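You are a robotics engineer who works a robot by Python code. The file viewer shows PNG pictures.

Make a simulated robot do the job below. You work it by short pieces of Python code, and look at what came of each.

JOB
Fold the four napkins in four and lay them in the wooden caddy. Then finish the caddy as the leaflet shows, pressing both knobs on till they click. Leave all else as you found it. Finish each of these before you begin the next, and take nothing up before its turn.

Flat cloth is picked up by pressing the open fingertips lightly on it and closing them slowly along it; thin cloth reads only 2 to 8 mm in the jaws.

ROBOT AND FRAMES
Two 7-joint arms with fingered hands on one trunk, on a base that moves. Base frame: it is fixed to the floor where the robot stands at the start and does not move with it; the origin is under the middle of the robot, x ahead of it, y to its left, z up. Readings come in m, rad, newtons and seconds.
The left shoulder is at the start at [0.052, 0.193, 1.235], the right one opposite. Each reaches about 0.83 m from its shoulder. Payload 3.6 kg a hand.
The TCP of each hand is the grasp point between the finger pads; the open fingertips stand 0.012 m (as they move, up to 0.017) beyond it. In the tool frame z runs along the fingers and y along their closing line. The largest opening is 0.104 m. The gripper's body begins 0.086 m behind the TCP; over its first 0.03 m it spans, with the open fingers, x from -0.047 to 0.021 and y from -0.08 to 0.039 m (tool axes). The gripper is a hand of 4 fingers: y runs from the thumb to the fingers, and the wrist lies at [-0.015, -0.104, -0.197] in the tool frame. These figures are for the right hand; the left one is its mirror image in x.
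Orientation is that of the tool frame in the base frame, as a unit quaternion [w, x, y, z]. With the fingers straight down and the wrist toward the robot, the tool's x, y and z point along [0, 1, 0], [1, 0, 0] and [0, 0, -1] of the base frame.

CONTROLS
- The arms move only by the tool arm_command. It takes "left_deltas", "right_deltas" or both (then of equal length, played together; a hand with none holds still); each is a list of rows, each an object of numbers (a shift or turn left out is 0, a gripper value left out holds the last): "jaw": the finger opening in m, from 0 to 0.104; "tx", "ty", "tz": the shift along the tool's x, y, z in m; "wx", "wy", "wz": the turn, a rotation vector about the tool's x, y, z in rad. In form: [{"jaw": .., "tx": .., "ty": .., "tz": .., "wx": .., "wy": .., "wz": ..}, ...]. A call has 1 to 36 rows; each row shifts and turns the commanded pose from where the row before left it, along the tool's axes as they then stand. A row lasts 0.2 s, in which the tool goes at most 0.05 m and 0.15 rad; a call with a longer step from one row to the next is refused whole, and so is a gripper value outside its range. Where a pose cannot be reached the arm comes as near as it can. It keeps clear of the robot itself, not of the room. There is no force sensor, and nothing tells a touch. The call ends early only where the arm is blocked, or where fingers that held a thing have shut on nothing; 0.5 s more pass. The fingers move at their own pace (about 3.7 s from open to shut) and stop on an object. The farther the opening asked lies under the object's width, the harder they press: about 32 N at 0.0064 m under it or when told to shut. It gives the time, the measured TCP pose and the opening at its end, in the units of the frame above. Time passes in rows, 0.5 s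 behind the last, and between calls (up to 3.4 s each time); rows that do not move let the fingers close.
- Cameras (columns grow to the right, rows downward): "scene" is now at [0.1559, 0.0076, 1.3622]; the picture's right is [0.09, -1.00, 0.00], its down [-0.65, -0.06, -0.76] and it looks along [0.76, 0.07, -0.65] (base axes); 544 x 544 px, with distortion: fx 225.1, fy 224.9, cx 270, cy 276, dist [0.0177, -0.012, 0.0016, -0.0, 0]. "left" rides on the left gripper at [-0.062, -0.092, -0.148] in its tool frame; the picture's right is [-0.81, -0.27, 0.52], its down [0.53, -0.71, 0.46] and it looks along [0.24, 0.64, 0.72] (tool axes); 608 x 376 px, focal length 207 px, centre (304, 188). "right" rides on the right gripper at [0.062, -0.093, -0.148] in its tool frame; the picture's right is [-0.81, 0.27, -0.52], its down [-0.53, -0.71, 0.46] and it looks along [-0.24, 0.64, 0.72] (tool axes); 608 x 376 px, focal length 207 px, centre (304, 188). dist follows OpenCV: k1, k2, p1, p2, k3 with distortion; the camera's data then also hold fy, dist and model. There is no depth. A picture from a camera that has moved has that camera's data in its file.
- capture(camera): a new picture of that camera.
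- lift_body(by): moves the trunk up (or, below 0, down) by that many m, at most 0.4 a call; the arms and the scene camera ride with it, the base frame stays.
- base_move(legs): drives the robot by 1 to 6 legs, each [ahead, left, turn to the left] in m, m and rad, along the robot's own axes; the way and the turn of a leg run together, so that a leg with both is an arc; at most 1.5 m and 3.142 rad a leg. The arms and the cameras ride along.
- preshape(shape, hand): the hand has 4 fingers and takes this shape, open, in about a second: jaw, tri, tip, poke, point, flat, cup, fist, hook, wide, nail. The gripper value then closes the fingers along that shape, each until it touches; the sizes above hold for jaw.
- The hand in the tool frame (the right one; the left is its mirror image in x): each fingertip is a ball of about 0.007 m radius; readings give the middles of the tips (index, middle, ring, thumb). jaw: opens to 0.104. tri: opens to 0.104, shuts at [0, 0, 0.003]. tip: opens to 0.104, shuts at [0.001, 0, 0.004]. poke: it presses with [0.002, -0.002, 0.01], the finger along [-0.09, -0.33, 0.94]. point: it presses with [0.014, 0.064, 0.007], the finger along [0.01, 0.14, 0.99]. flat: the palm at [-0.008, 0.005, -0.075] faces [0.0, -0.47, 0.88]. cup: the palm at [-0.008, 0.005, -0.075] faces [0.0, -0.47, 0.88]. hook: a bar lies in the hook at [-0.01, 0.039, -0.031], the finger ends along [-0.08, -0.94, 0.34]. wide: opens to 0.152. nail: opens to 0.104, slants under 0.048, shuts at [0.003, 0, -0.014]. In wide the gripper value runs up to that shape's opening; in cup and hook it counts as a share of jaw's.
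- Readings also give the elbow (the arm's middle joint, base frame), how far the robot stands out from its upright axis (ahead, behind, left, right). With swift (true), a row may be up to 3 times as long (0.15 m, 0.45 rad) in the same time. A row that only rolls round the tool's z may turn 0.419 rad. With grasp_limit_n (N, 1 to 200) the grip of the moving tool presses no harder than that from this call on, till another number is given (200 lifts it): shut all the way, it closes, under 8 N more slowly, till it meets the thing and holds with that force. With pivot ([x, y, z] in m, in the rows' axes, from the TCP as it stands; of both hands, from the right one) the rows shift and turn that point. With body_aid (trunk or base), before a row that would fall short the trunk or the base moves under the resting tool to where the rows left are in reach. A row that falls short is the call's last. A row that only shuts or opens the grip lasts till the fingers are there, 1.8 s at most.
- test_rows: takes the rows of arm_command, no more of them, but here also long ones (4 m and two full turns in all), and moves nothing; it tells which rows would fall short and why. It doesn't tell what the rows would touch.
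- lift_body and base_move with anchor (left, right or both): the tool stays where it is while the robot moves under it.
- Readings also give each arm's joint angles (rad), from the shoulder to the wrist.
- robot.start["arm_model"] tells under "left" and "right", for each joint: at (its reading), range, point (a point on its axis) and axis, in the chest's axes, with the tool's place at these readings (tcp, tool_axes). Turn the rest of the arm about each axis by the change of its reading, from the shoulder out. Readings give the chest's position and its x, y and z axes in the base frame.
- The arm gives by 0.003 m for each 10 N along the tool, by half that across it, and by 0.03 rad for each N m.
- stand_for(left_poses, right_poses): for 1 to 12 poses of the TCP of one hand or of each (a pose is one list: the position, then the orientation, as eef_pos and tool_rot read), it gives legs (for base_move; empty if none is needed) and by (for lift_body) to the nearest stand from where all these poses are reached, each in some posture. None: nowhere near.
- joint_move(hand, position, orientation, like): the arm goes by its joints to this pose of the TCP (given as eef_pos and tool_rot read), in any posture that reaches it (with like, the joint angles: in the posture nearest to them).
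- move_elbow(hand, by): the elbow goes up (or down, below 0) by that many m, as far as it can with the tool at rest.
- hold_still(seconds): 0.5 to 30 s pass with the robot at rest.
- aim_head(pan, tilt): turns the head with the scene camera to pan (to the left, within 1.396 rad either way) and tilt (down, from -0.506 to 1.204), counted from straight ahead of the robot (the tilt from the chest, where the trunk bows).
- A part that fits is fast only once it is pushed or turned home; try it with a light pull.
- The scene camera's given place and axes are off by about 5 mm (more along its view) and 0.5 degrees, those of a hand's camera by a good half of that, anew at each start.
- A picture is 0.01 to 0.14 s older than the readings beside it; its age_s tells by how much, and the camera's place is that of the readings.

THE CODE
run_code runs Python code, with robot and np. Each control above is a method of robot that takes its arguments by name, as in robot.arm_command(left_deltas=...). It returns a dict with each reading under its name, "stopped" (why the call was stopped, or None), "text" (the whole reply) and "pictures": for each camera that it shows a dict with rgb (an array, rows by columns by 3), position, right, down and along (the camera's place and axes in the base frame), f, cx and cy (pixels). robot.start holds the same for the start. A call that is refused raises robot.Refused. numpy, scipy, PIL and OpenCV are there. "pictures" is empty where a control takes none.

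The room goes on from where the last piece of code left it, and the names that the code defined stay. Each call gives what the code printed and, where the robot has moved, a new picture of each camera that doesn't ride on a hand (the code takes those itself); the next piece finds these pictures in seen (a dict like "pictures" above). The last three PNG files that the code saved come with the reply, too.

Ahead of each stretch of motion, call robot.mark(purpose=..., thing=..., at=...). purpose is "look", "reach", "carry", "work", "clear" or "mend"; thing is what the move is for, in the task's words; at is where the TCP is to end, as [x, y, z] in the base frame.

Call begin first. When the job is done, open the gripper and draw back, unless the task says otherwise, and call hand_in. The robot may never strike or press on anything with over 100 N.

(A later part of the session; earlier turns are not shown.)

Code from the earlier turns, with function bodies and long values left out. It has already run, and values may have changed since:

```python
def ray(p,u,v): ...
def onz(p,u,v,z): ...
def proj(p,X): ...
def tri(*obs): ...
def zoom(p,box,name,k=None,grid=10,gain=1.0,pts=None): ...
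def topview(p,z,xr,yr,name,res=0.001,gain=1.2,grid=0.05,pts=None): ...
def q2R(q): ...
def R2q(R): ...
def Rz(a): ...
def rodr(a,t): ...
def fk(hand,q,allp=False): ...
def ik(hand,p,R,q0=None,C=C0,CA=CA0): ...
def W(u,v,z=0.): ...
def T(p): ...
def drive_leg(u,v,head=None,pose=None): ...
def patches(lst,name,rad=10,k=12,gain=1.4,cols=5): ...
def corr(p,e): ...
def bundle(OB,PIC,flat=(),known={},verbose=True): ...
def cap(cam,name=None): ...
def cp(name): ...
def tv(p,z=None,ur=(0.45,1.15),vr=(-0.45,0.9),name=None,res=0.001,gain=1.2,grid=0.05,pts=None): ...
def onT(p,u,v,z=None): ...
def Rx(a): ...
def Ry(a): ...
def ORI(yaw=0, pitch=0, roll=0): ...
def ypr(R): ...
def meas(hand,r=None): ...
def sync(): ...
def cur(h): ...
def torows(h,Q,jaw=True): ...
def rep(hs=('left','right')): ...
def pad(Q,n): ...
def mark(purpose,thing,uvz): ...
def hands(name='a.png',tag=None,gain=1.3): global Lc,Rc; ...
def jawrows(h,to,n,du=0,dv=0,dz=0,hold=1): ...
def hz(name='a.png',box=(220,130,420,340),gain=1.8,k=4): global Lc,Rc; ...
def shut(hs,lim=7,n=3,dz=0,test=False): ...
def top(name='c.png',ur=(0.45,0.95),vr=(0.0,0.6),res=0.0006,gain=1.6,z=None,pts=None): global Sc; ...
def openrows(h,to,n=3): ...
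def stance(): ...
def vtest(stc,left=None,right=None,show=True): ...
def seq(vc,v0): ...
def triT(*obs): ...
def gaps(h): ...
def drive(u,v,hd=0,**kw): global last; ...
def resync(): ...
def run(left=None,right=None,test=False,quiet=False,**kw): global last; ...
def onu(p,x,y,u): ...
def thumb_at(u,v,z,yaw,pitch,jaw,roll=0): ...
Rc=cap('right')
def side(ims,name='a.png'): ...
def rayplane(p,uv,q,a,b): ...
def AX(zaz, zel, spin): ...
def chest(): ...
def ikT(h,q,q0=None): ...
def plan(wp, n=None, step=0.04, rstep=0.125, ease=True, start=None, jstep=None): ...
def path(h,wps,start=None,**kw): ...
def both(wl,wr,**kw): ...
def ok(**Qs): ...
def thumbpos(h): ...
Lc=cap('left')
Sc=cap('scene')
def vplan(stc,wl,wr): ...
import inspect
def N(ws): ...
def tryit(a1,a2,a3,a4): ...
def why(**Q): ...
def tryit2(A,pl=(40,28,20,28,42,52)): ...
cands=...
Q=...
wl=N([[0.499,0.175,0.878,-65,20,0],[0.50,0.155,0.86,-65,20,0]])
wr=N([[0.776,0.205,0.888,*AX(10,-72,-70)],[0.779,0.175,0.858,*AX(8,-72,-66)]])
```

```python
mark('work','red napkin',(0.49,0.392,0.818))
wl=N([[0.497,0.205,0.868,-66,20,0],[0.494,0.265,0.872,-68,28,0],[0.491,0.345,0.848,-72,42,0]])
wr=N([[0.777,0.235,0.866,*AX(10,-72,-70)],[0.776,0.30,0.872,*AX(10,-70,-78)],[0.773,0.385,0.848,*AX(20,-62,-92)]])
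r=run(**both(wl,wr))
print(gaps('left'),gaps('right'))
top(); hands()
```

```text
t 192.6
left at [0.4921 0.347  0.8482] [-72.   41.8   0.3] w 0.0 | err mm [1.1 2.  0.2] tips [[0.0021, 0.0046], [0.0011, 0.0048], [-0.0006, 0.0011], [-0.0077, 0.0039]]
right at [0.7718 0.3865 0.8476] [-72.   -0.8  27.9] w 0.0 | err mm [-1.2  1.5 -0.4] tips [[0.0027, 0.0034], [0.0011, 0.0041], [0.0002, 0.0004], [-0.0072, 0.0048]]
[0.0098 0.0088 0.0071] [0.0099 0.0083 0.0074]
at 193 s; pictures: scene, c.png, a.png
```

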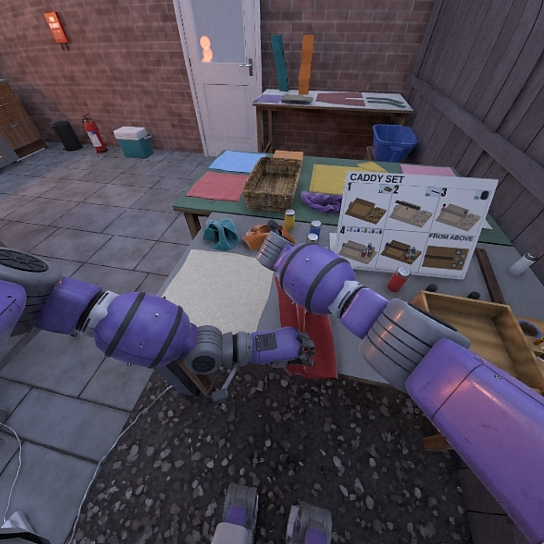

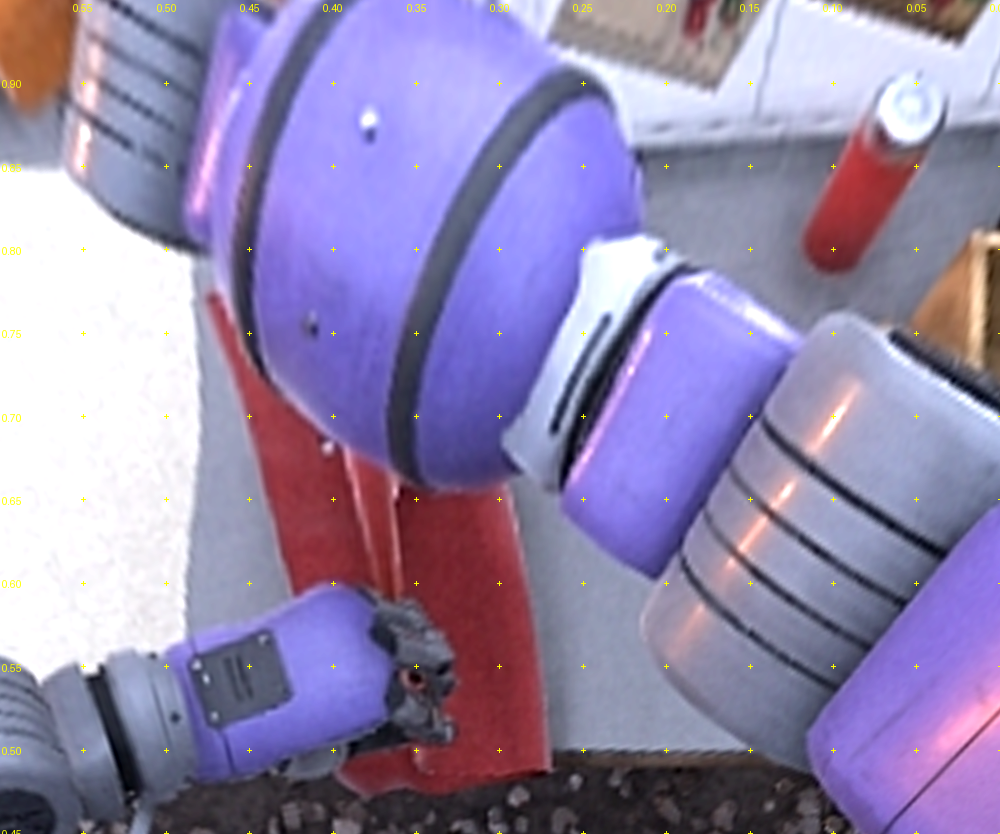

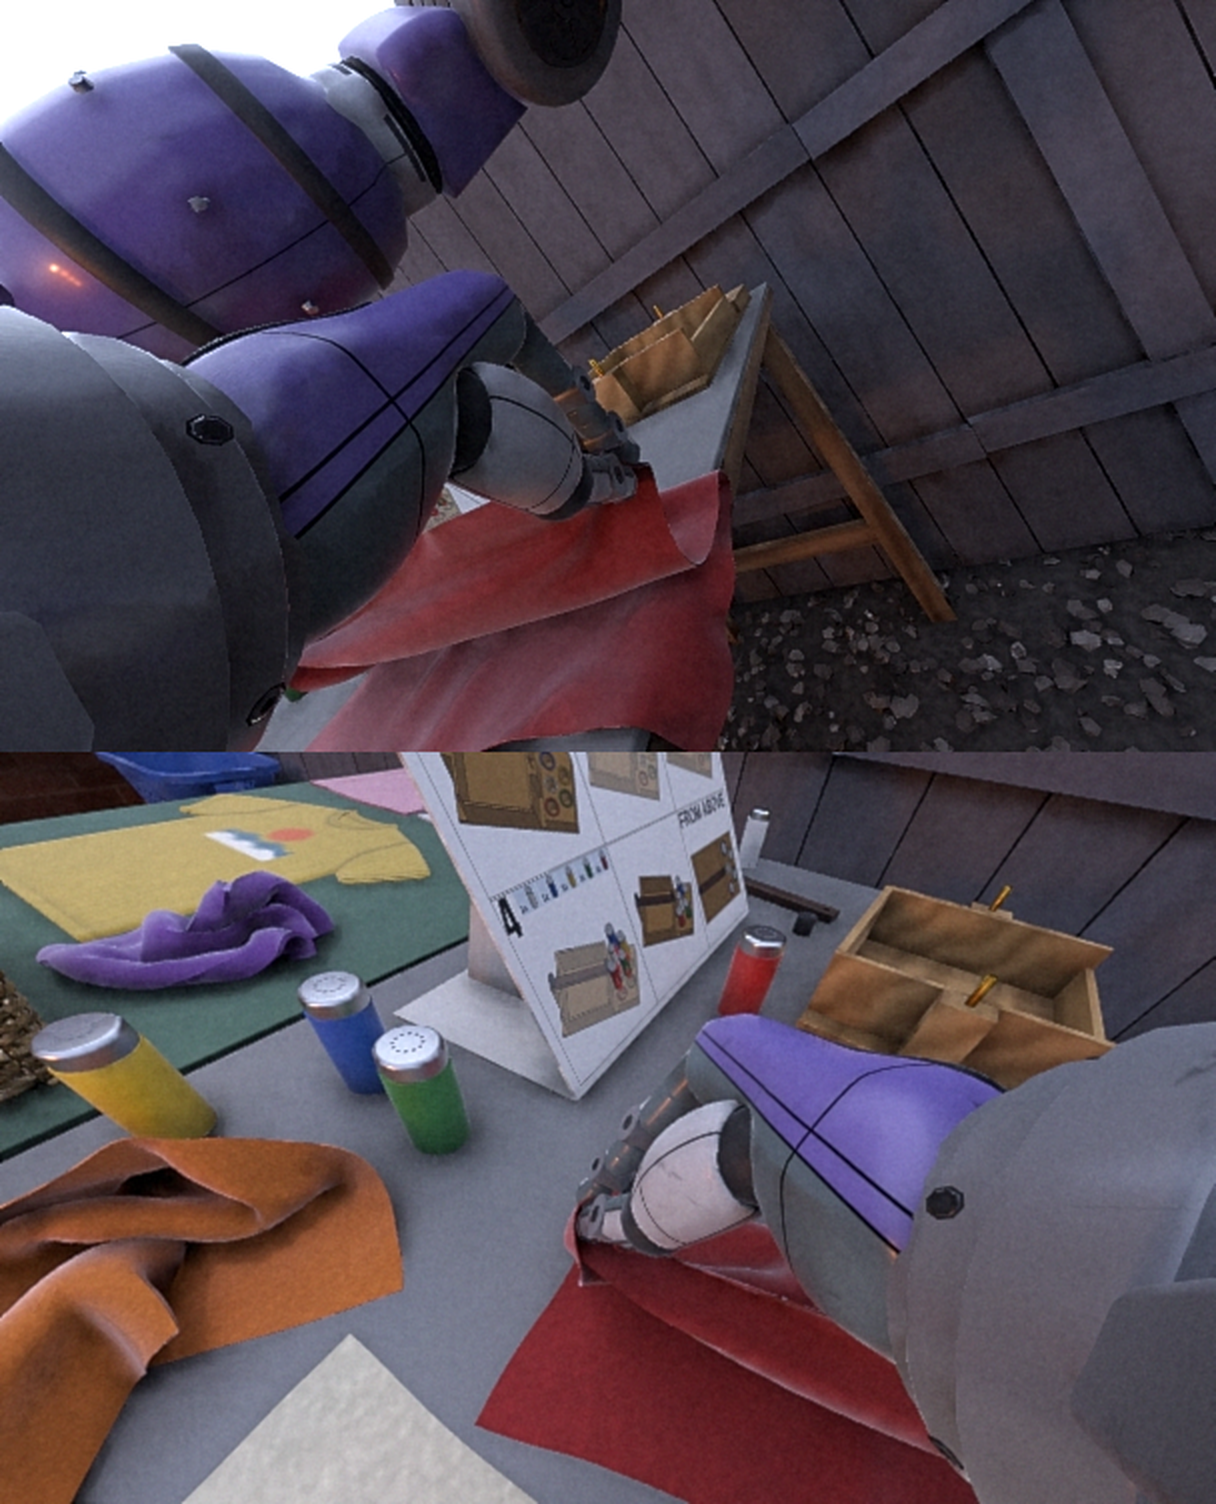

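```python
print('C4',onT(Rc,238,336,0.784))
zoom(Lc,(130,200,400,376),'a.png',k=5,gain=1.9)
zoom(Sc,(255,270,355,395),'c.png',k=9,gain=1.5)
print(onT(Lc,363,236,0.80),onT(Lc,348,283,0.795))
```

```text
C4 [0.7738 0.4784 0.784 ]
[0.471  0.3043 0.8   ] [0.4791 0.359  0.795 ]
at 193 s; pictures: a.png, c.png
```

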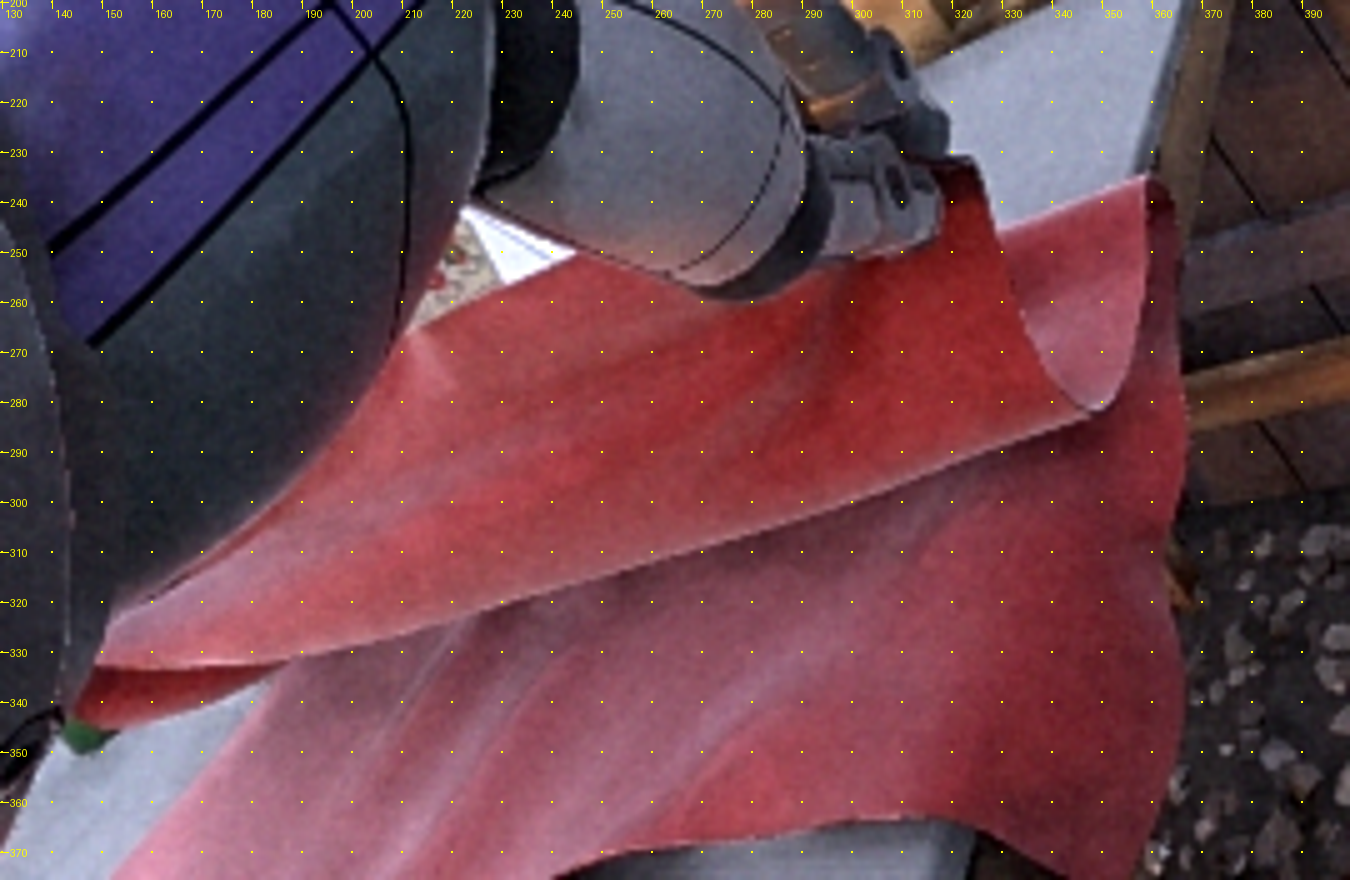

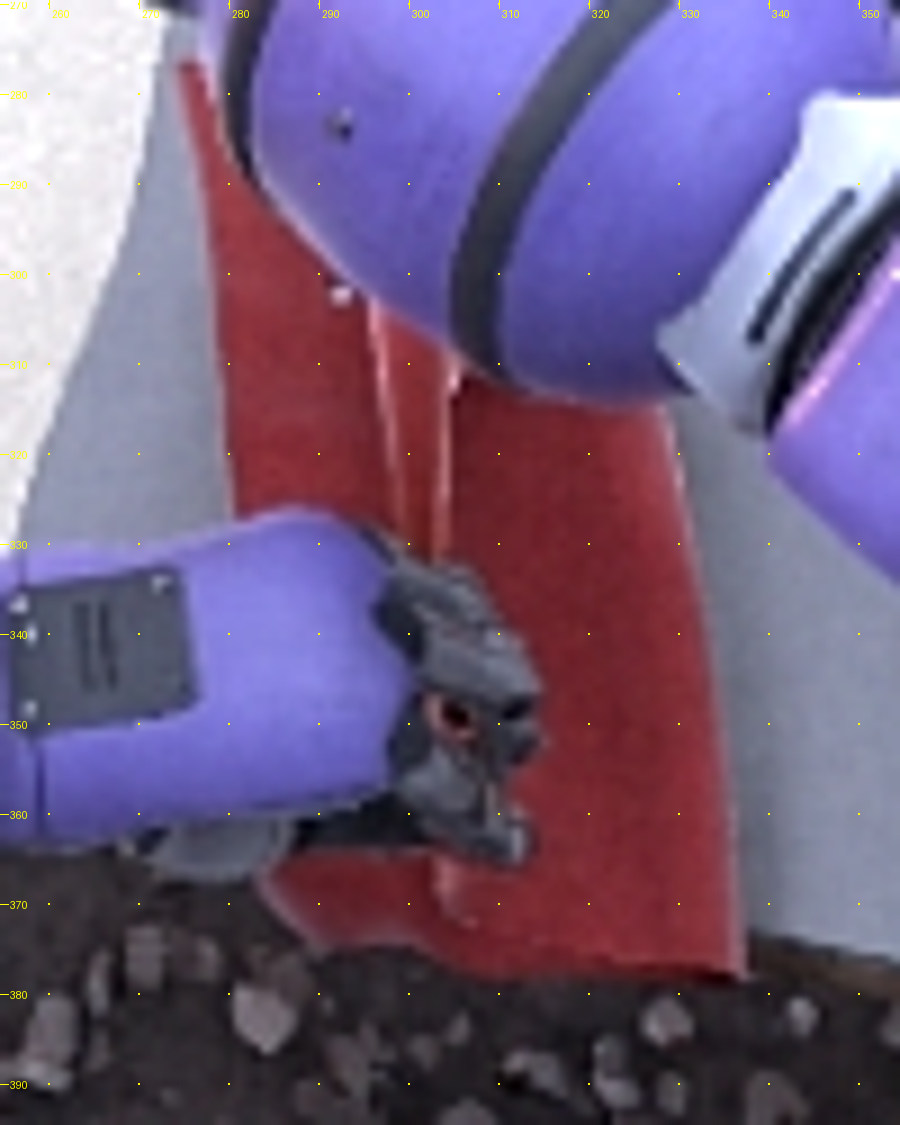

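```python
wl=N([[0.489,0.39,0.828,-74,48,0],[0.486,0.412,0.808,-75,52,0]])
wr=N([[0.772,0.44,0.83,*AX(20,-60,-95)],[0.770,0.468,0.815,*AX(20,-60,-97)]])
Q=both(wl,wr); why(**Q)
if ok(**Q):
    r=run(**Q)
    print(gaps('left'),gaps('right'))
    top(); hands()
```

```text
right hand would fall short: row 2, 3 (row 2: joint 2 at its end (1 is at the shoulder); short by 0.013 m and 0.017 rad; the last pose is in reach with the trunk moved by -0.2 m; with body_aid the robot looks for a place from which the rows are in reach)
at 193 s; pictures: scene
```

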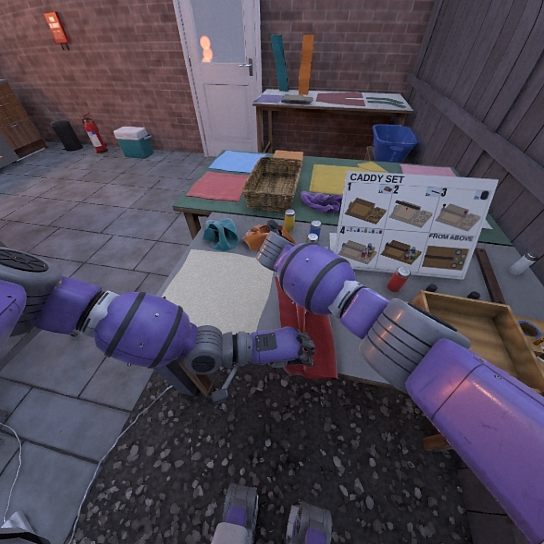

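```python
for az,el,sp in [(20,-52,-90),(25,-55,-92),(15,-50,-80),(20,-55,-85),(10,-45,-75),(20,-48,-95),(15,-55,-75),(10,-52,-65)]:
    wr=N([[0.772,0.44,0.83,*AX(az,el,sp)],[0.770,0.468,0.817,*AX(az,el,sp)]])
    Q=both(wl,wr); print(az,el,sp,np.round(AX(az,el,sp)),ok(**Q))
```

```text
20 -52 -90 [-70.  -0.  38.] False
25 -55 -92 [-67.  -1.  35.] False
15 -50 -80 [-67.   6.  40.] False
20 -55 -85 [-66.   3.  35.] False
10 -45 -75 [-69.  11.  44.] False
20 -48 -95 [-74.  -3.  42.] False
15 -55 -75 [-63.   9.  34.] False
10 -52 -65 [-60.  15.  35.] False
at 193 s; pictures: scene
```

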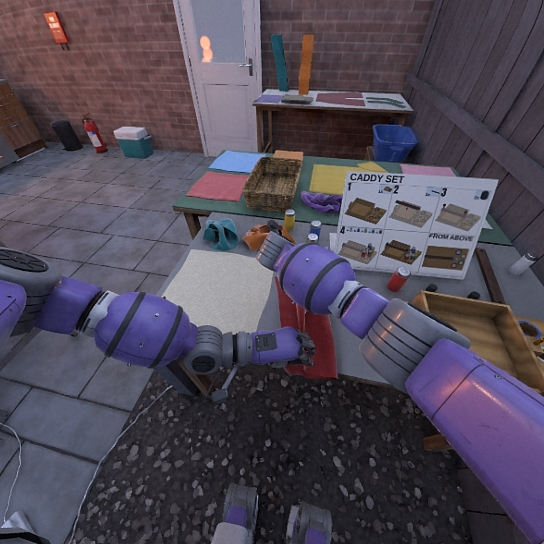

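```python
for az,el,sp in [(30,-52,-100),(35,-55,-100),(30,-55,-90),(30,-50,-85),(40,-55,-105),(25,-55,-75),(20,-55,-65),(30,-60,-85)]:
    wr=N([[0.772,0.44,0.83,*AX(az,el,sp)],[0.770,0.468,0.817,*AX(az,el,sp)]])
    Q=both(wl,wr); print(az,el,sp,np.round(AX(az,el,sp)),ok(**Q))
```

```text
30 -52 -100 [-68.  -6.  38.] True
35 -55 -100 [-63.  -6.  35.] True
30 -55 -90 [-60.  -0.  35.] True
30 -50 -85 [-56.   3.  40.] True
40 -55 -105 [-62.  -9.  34.] True
25 -55 -75 [-53.   9.  34.] True
20 -55 -65 [-49.  14.  32.] True
30 -60 -85 [-56.   2.  30.] True
at 193 s; pictures: scene
```

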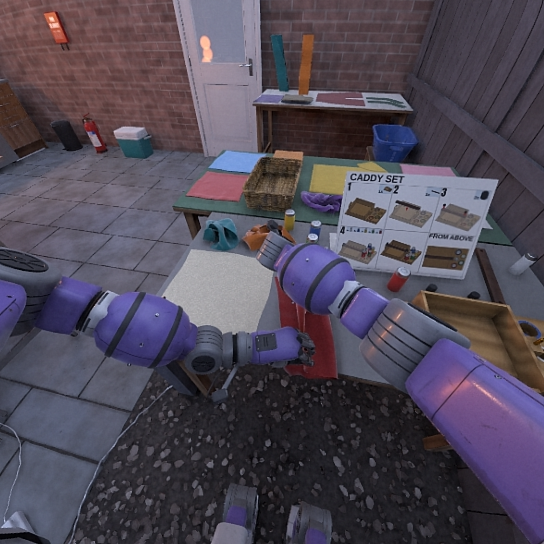

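```python
a=AX(30,-56,-95)
wr=N([[0.772,0.44,0.83,*a],[0.770,0.468,0.817,*a]])
r=run(**both(wl,wr))
print(gaps('left'),gaps('right'))
top(); hands()
```

```text
t 194.1
left at [0.4873 0.4139 0.808 ] [-74.8  51.7   0.2] w 0.0 | err mm [1.3 1.9 0. ] tips [[0.0009, 0.0045], [0.002, 0.0048], [-0.0001, 0.0005], [-0.0077, 0.0043]]
right at [0.7689 0.4692 0.8168] [-64.2  -2.7  33.9] w 0.0 | err mm [-1.1  1.2 -0.2] tips [[0.0027, 0.0034], [0.0011, 0.0041], [0.0002, 0.0004], [-0.0072, 0.0048]]
[0.0086 0.0097 0.0076] [0.0099 0.0083 0.0074]
at 194 s; pictures: scene, c.png, a.png
```

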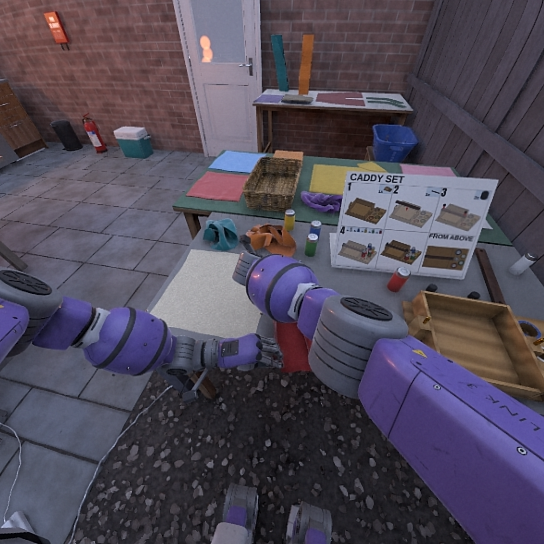

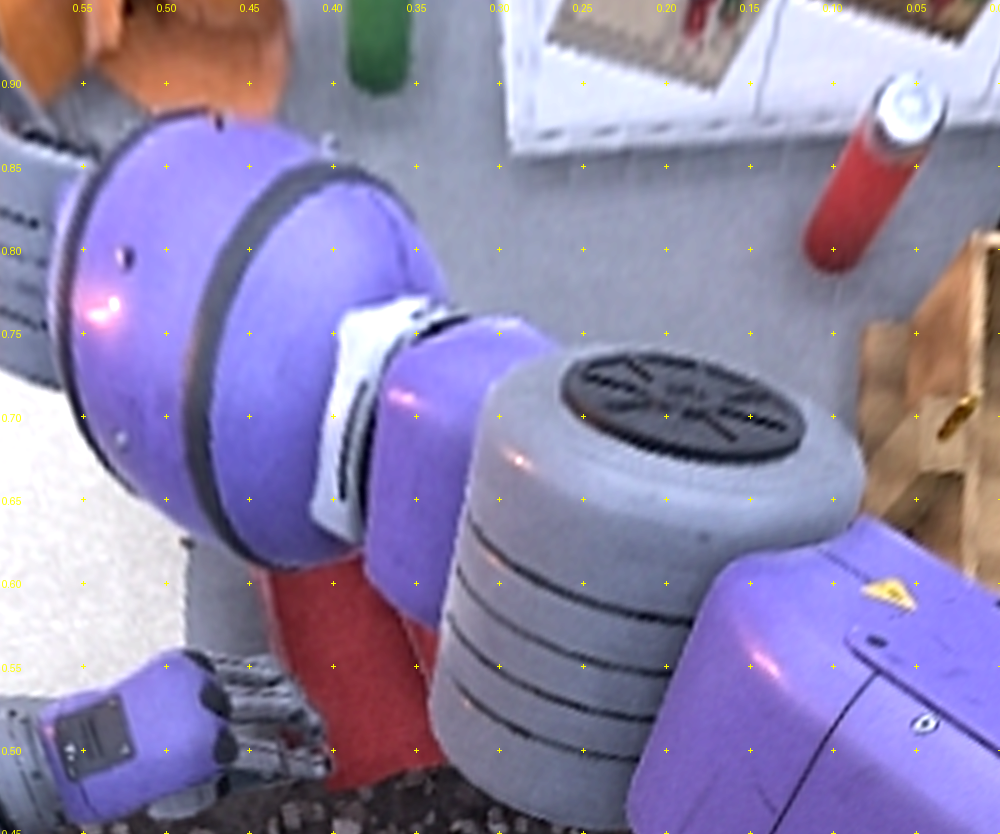

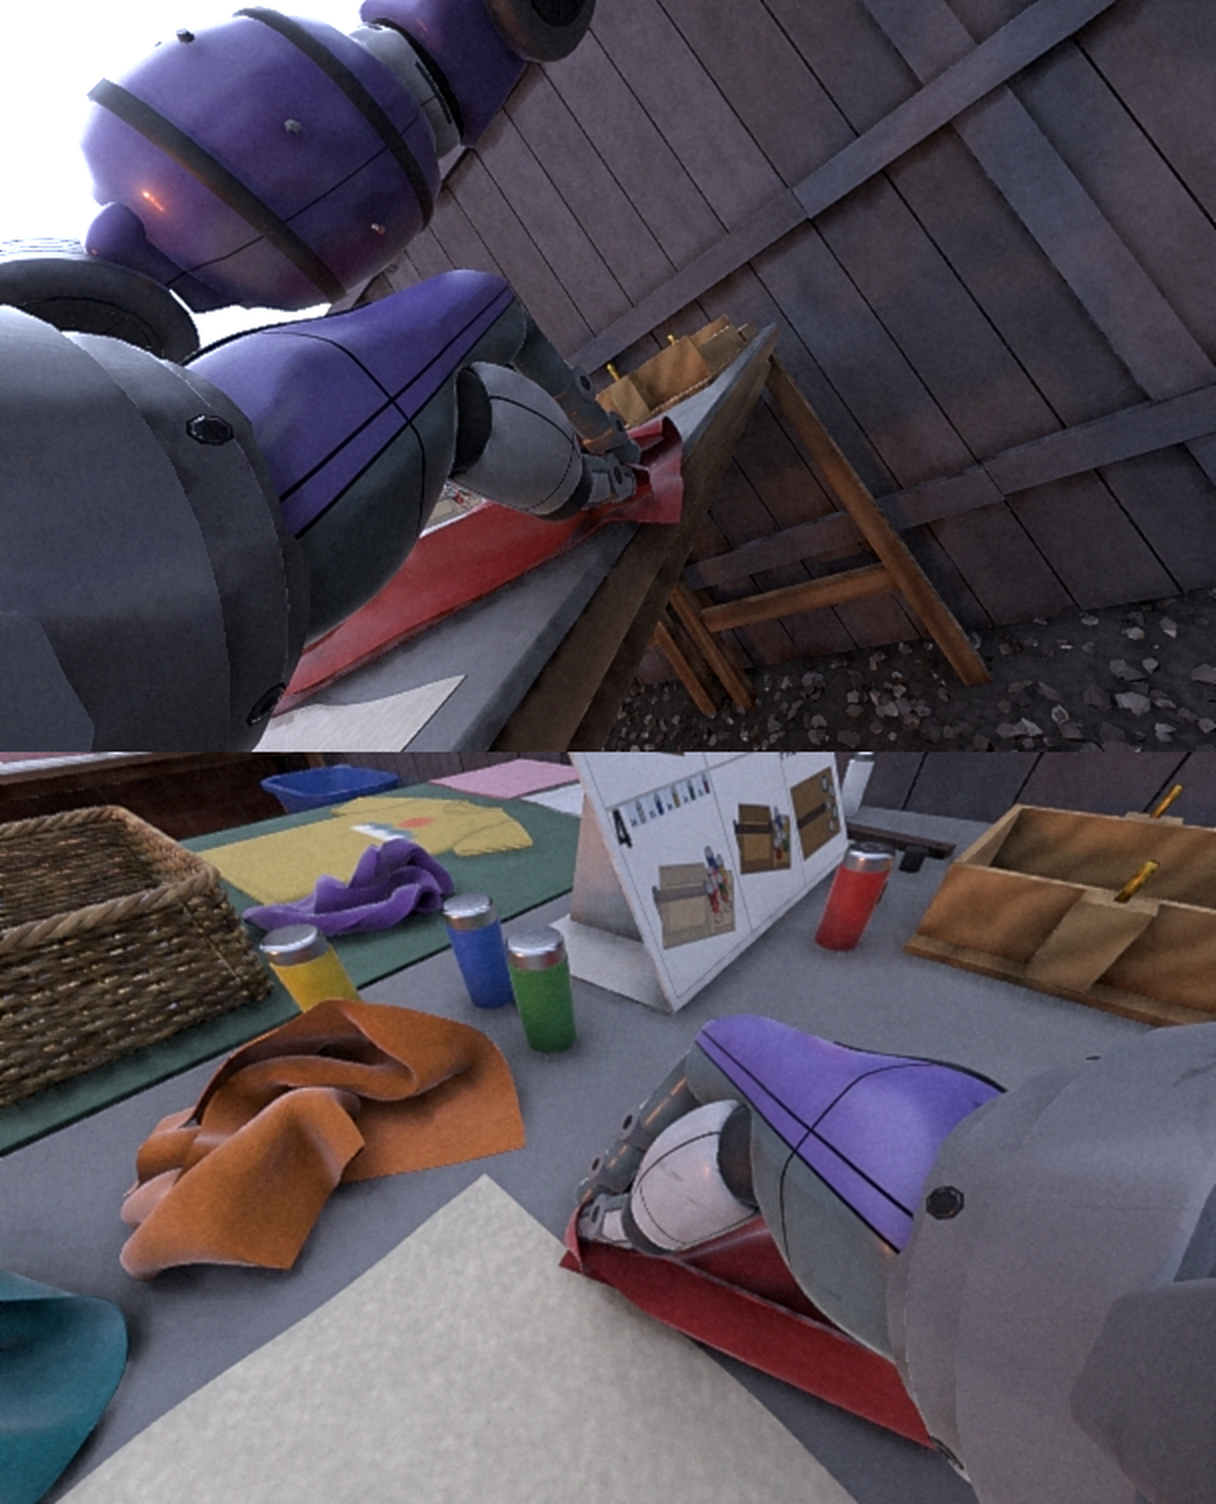

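```python
mark('clear','red napkin',(0.45,0.47,0.86))
wl=[[0.486,0.414,0.812,-75,52,0,0.014],[0.484,0.42,0.816,-75,52,0,0.028],[0.47,0.465,0.845,-70,52,0,0.04],[0.45,0.50,0.88,-55,52,0,0.05]]
a=AX(30,-56,-95)
wr=[[0.770,0.468,0.817,*a,0.014],[0.770,0.466,0.82,*a,0.028],[0.755,0.46,0.865,*a,0.04],[0.70,0.36,0.93,*AX(20,-58,-70),0.05]]
Q=both(wl,wr); why(**Q); print(len(Q['left']))
wl2=[[0.44,0.50,0.89,-45,55,0,0.055],[0.44,0.50,0.89,-35,55,0,0.06]]
wr2=[[0.62,0.22,0.97,-10,35,10,0.055],[0.50,0.15,0.93,25,55,0,0.06]]
Q=both(wl+wl2,wr+wr2); why(**Q); print(len(Q['left']))
```

```text
every row is in reach
7
every row is in reach
20
at 194 s; pictures: scene
```

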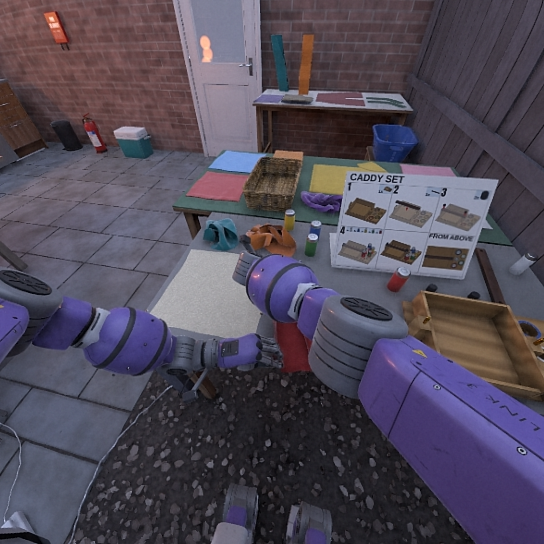

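```python
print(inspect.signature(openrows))
r=robot.arm_command(left_deltas=[{'jaw':0.026}],right_deltas=[{'jaw':0.026}])
last=r; 
try: resync()
except Exception as e: print(e)
print(cur('left'),cur('right'),r['stopped'])
wl=[[0.483,0.425,0.818,-75,52,0,0.03],[0.47,0.465,0.845,-70,52,0,0.04],[0.45,0.50,0.88,-55,52,0,0.05]]
wr=[[0.768,0.466,0.83,*a,0.03],[0.755,0.46,0.865,*a,0.04],[0.70,0.36,0.93,*AX(20,-58,-70),0.05]]
r=run(**both(wl,wr))
top(); hands()
```

```text
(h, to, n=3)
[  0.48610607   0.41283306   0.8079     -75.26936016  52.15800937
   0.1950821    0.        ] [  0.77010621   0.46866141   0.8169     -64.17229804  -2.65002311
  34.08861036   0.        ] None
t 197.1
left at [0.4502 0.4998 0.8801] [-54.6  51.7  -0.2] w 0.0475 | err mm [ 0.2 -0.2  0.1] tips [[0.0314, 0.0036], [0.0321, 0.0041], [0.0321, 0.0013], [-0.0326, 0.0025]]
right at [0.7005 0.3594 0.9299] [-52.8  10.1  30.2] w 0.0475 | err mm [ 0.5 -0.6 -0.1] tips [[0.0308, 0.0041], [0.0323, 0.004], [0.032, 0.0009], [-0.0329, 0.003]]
at 197 s; pictures: scene, c.png, a.png
```

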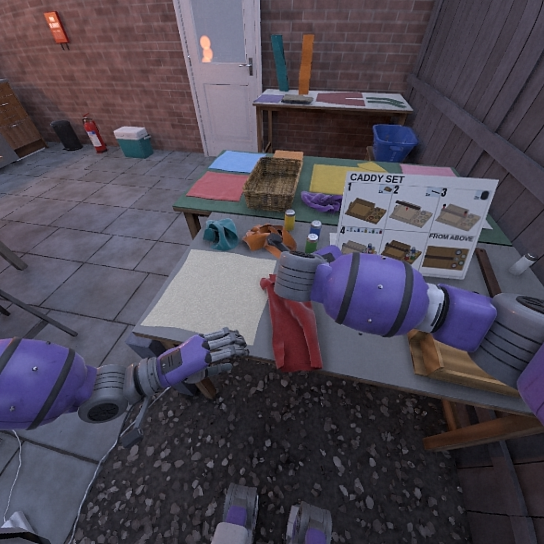

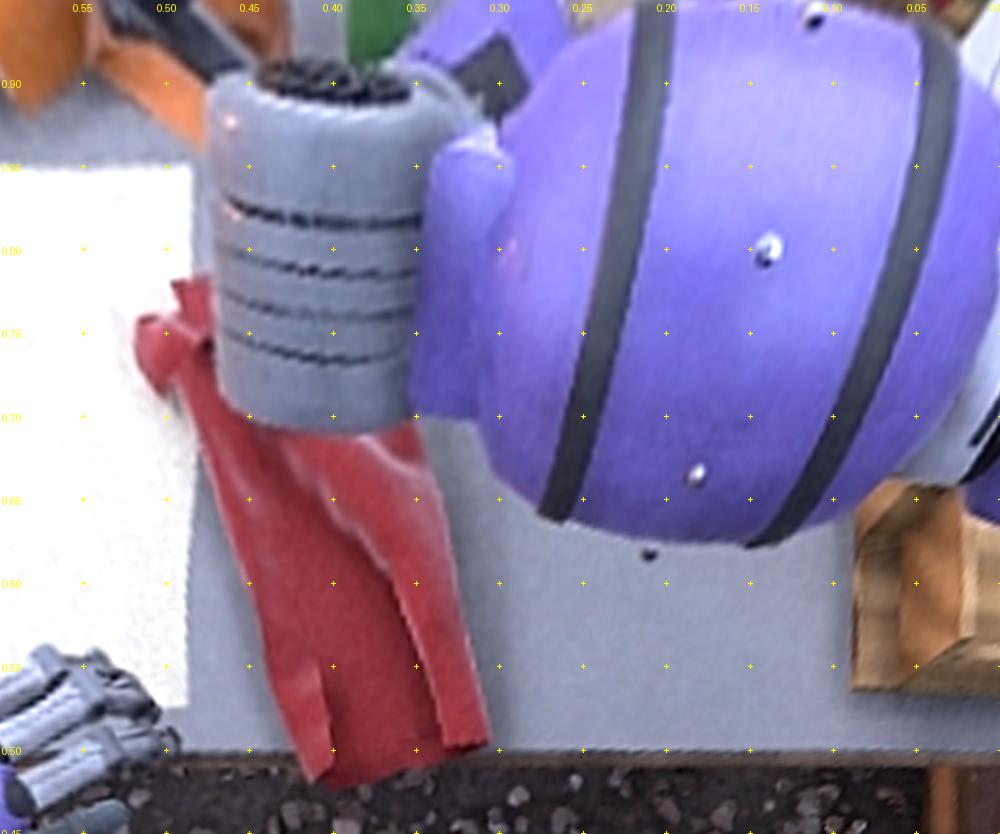

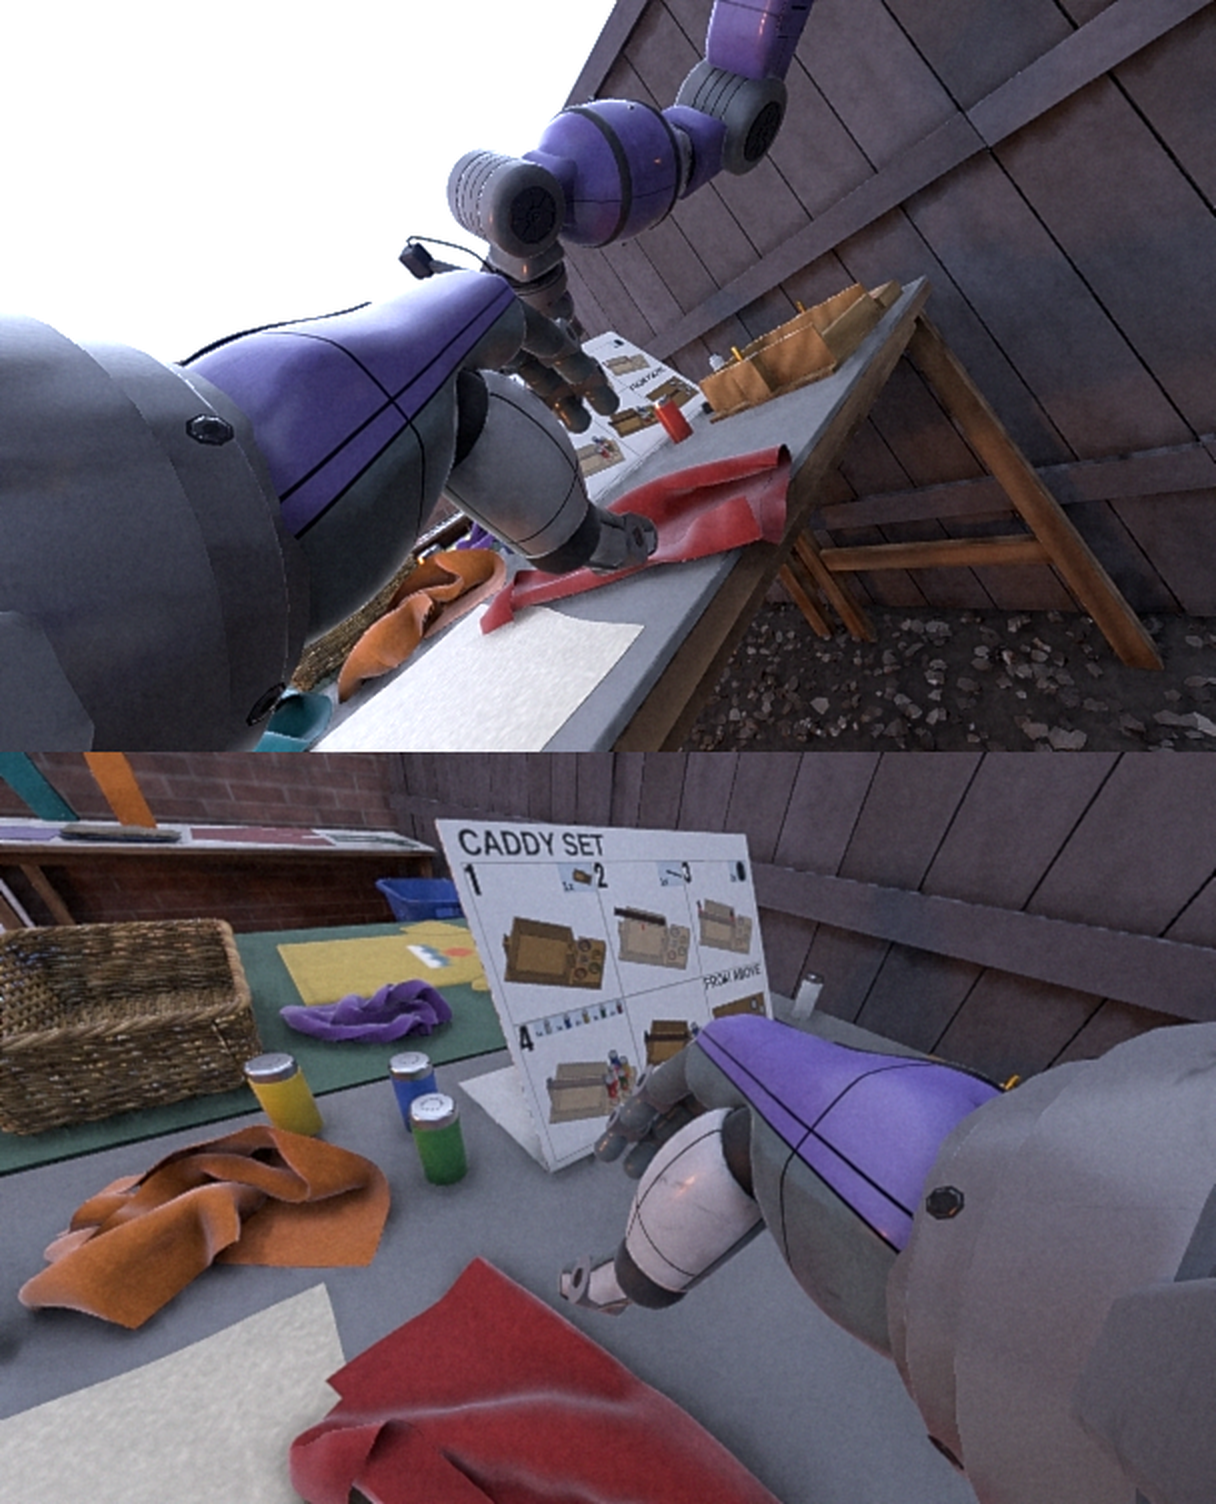

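```python
mark('clear','red napkin',(0.52,0.17,0.93))
wr2=[[0.62,0.22,0.96,-10,30,10,0.055],[0.52,0.17,0.93,25,40,0,0.06]]
r=run(right=path('right',wr2))
top(ur=(0.43,0.88),vr=(0.2,0.6),res=0.0005); hands()
zoom(Lc,(230,200,420,330),'b.png',k=7,gain=1.5)
```

```text
t 200.2
right at [0.5207 0.169  0.9303] [24.9 39.6  0.2] w 0.0605 | err mm [ 0.7 -1.   0.3] tips [[0.0379, 0.0043], [0.0366, 0.0041], [0.0371, 0.0005], [-0.037, 0.0031]]
at 200 s; pictures: scene, c.png, a.png, b.png
```

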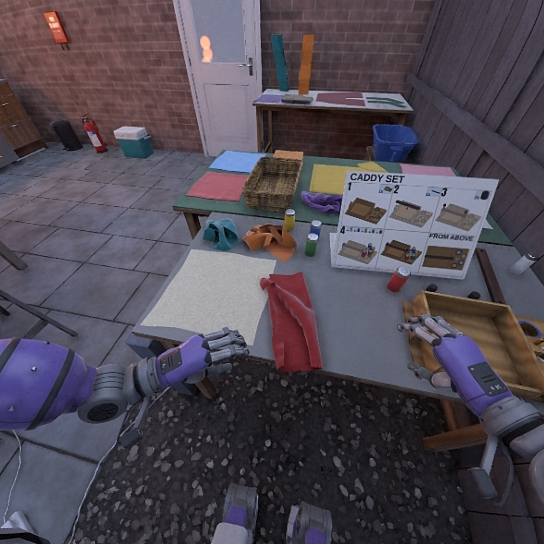

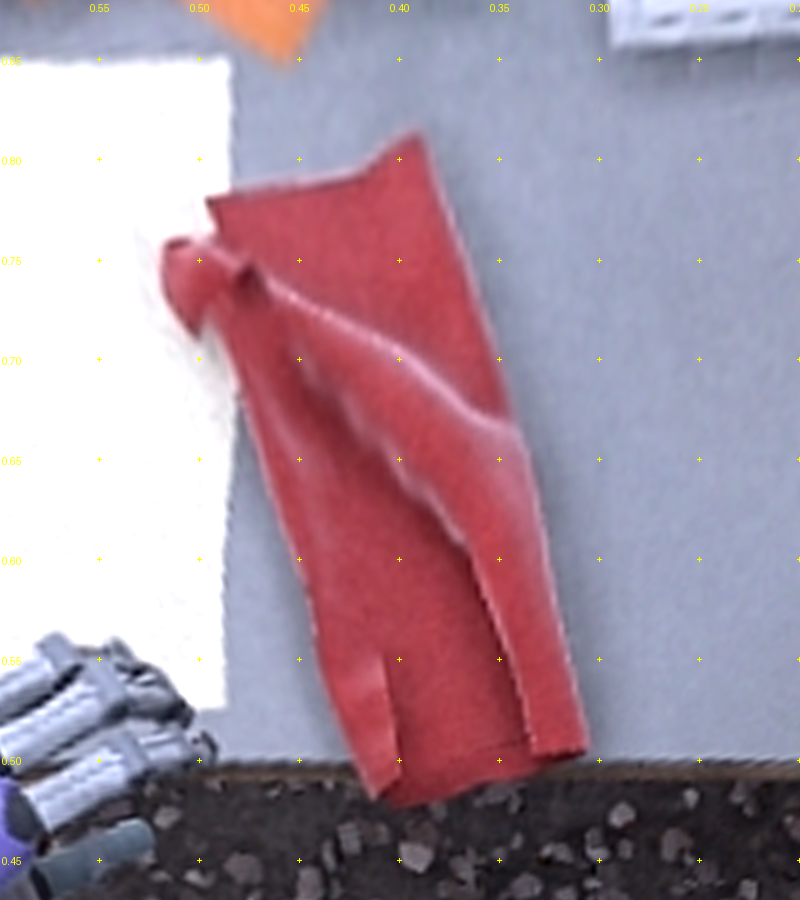

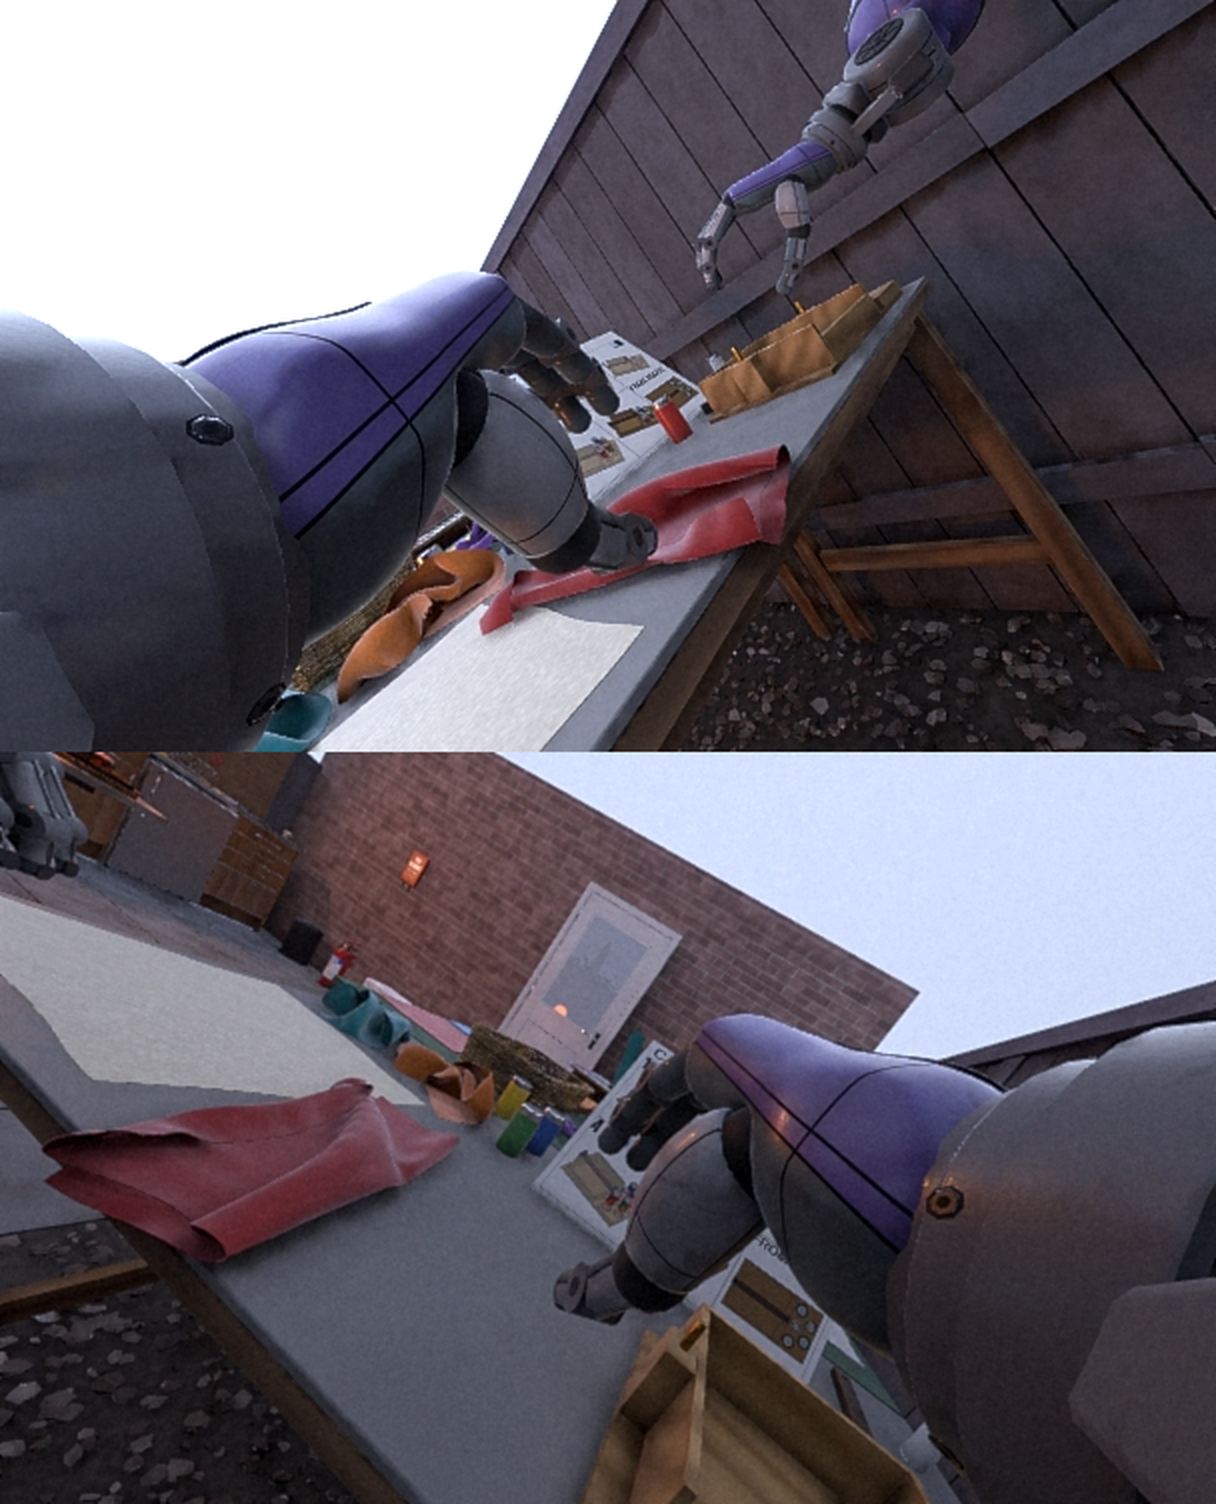

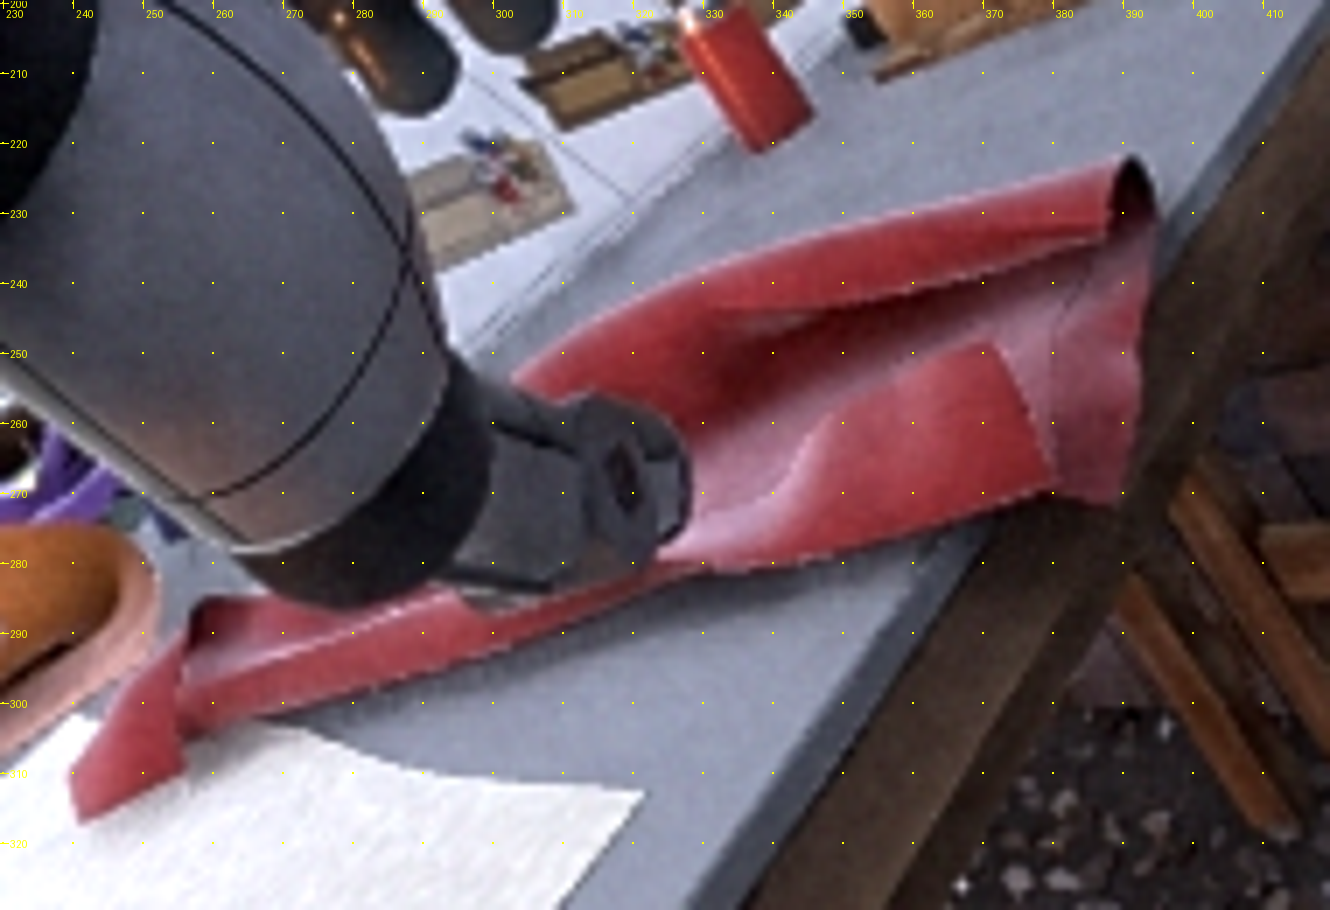

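```python
zoom(Rc,(10,150,250,270),'a.png',k=6,gain=1.7)
zoom(Rc,(10,175,130,265),'b.png',k=11,gain=2.2)
zoom(Sc,(250,262,335,380),'c.png',k=9,gain=1.5)
```

```text
at 200 s; pictures: a.png, b.png, c.png
```

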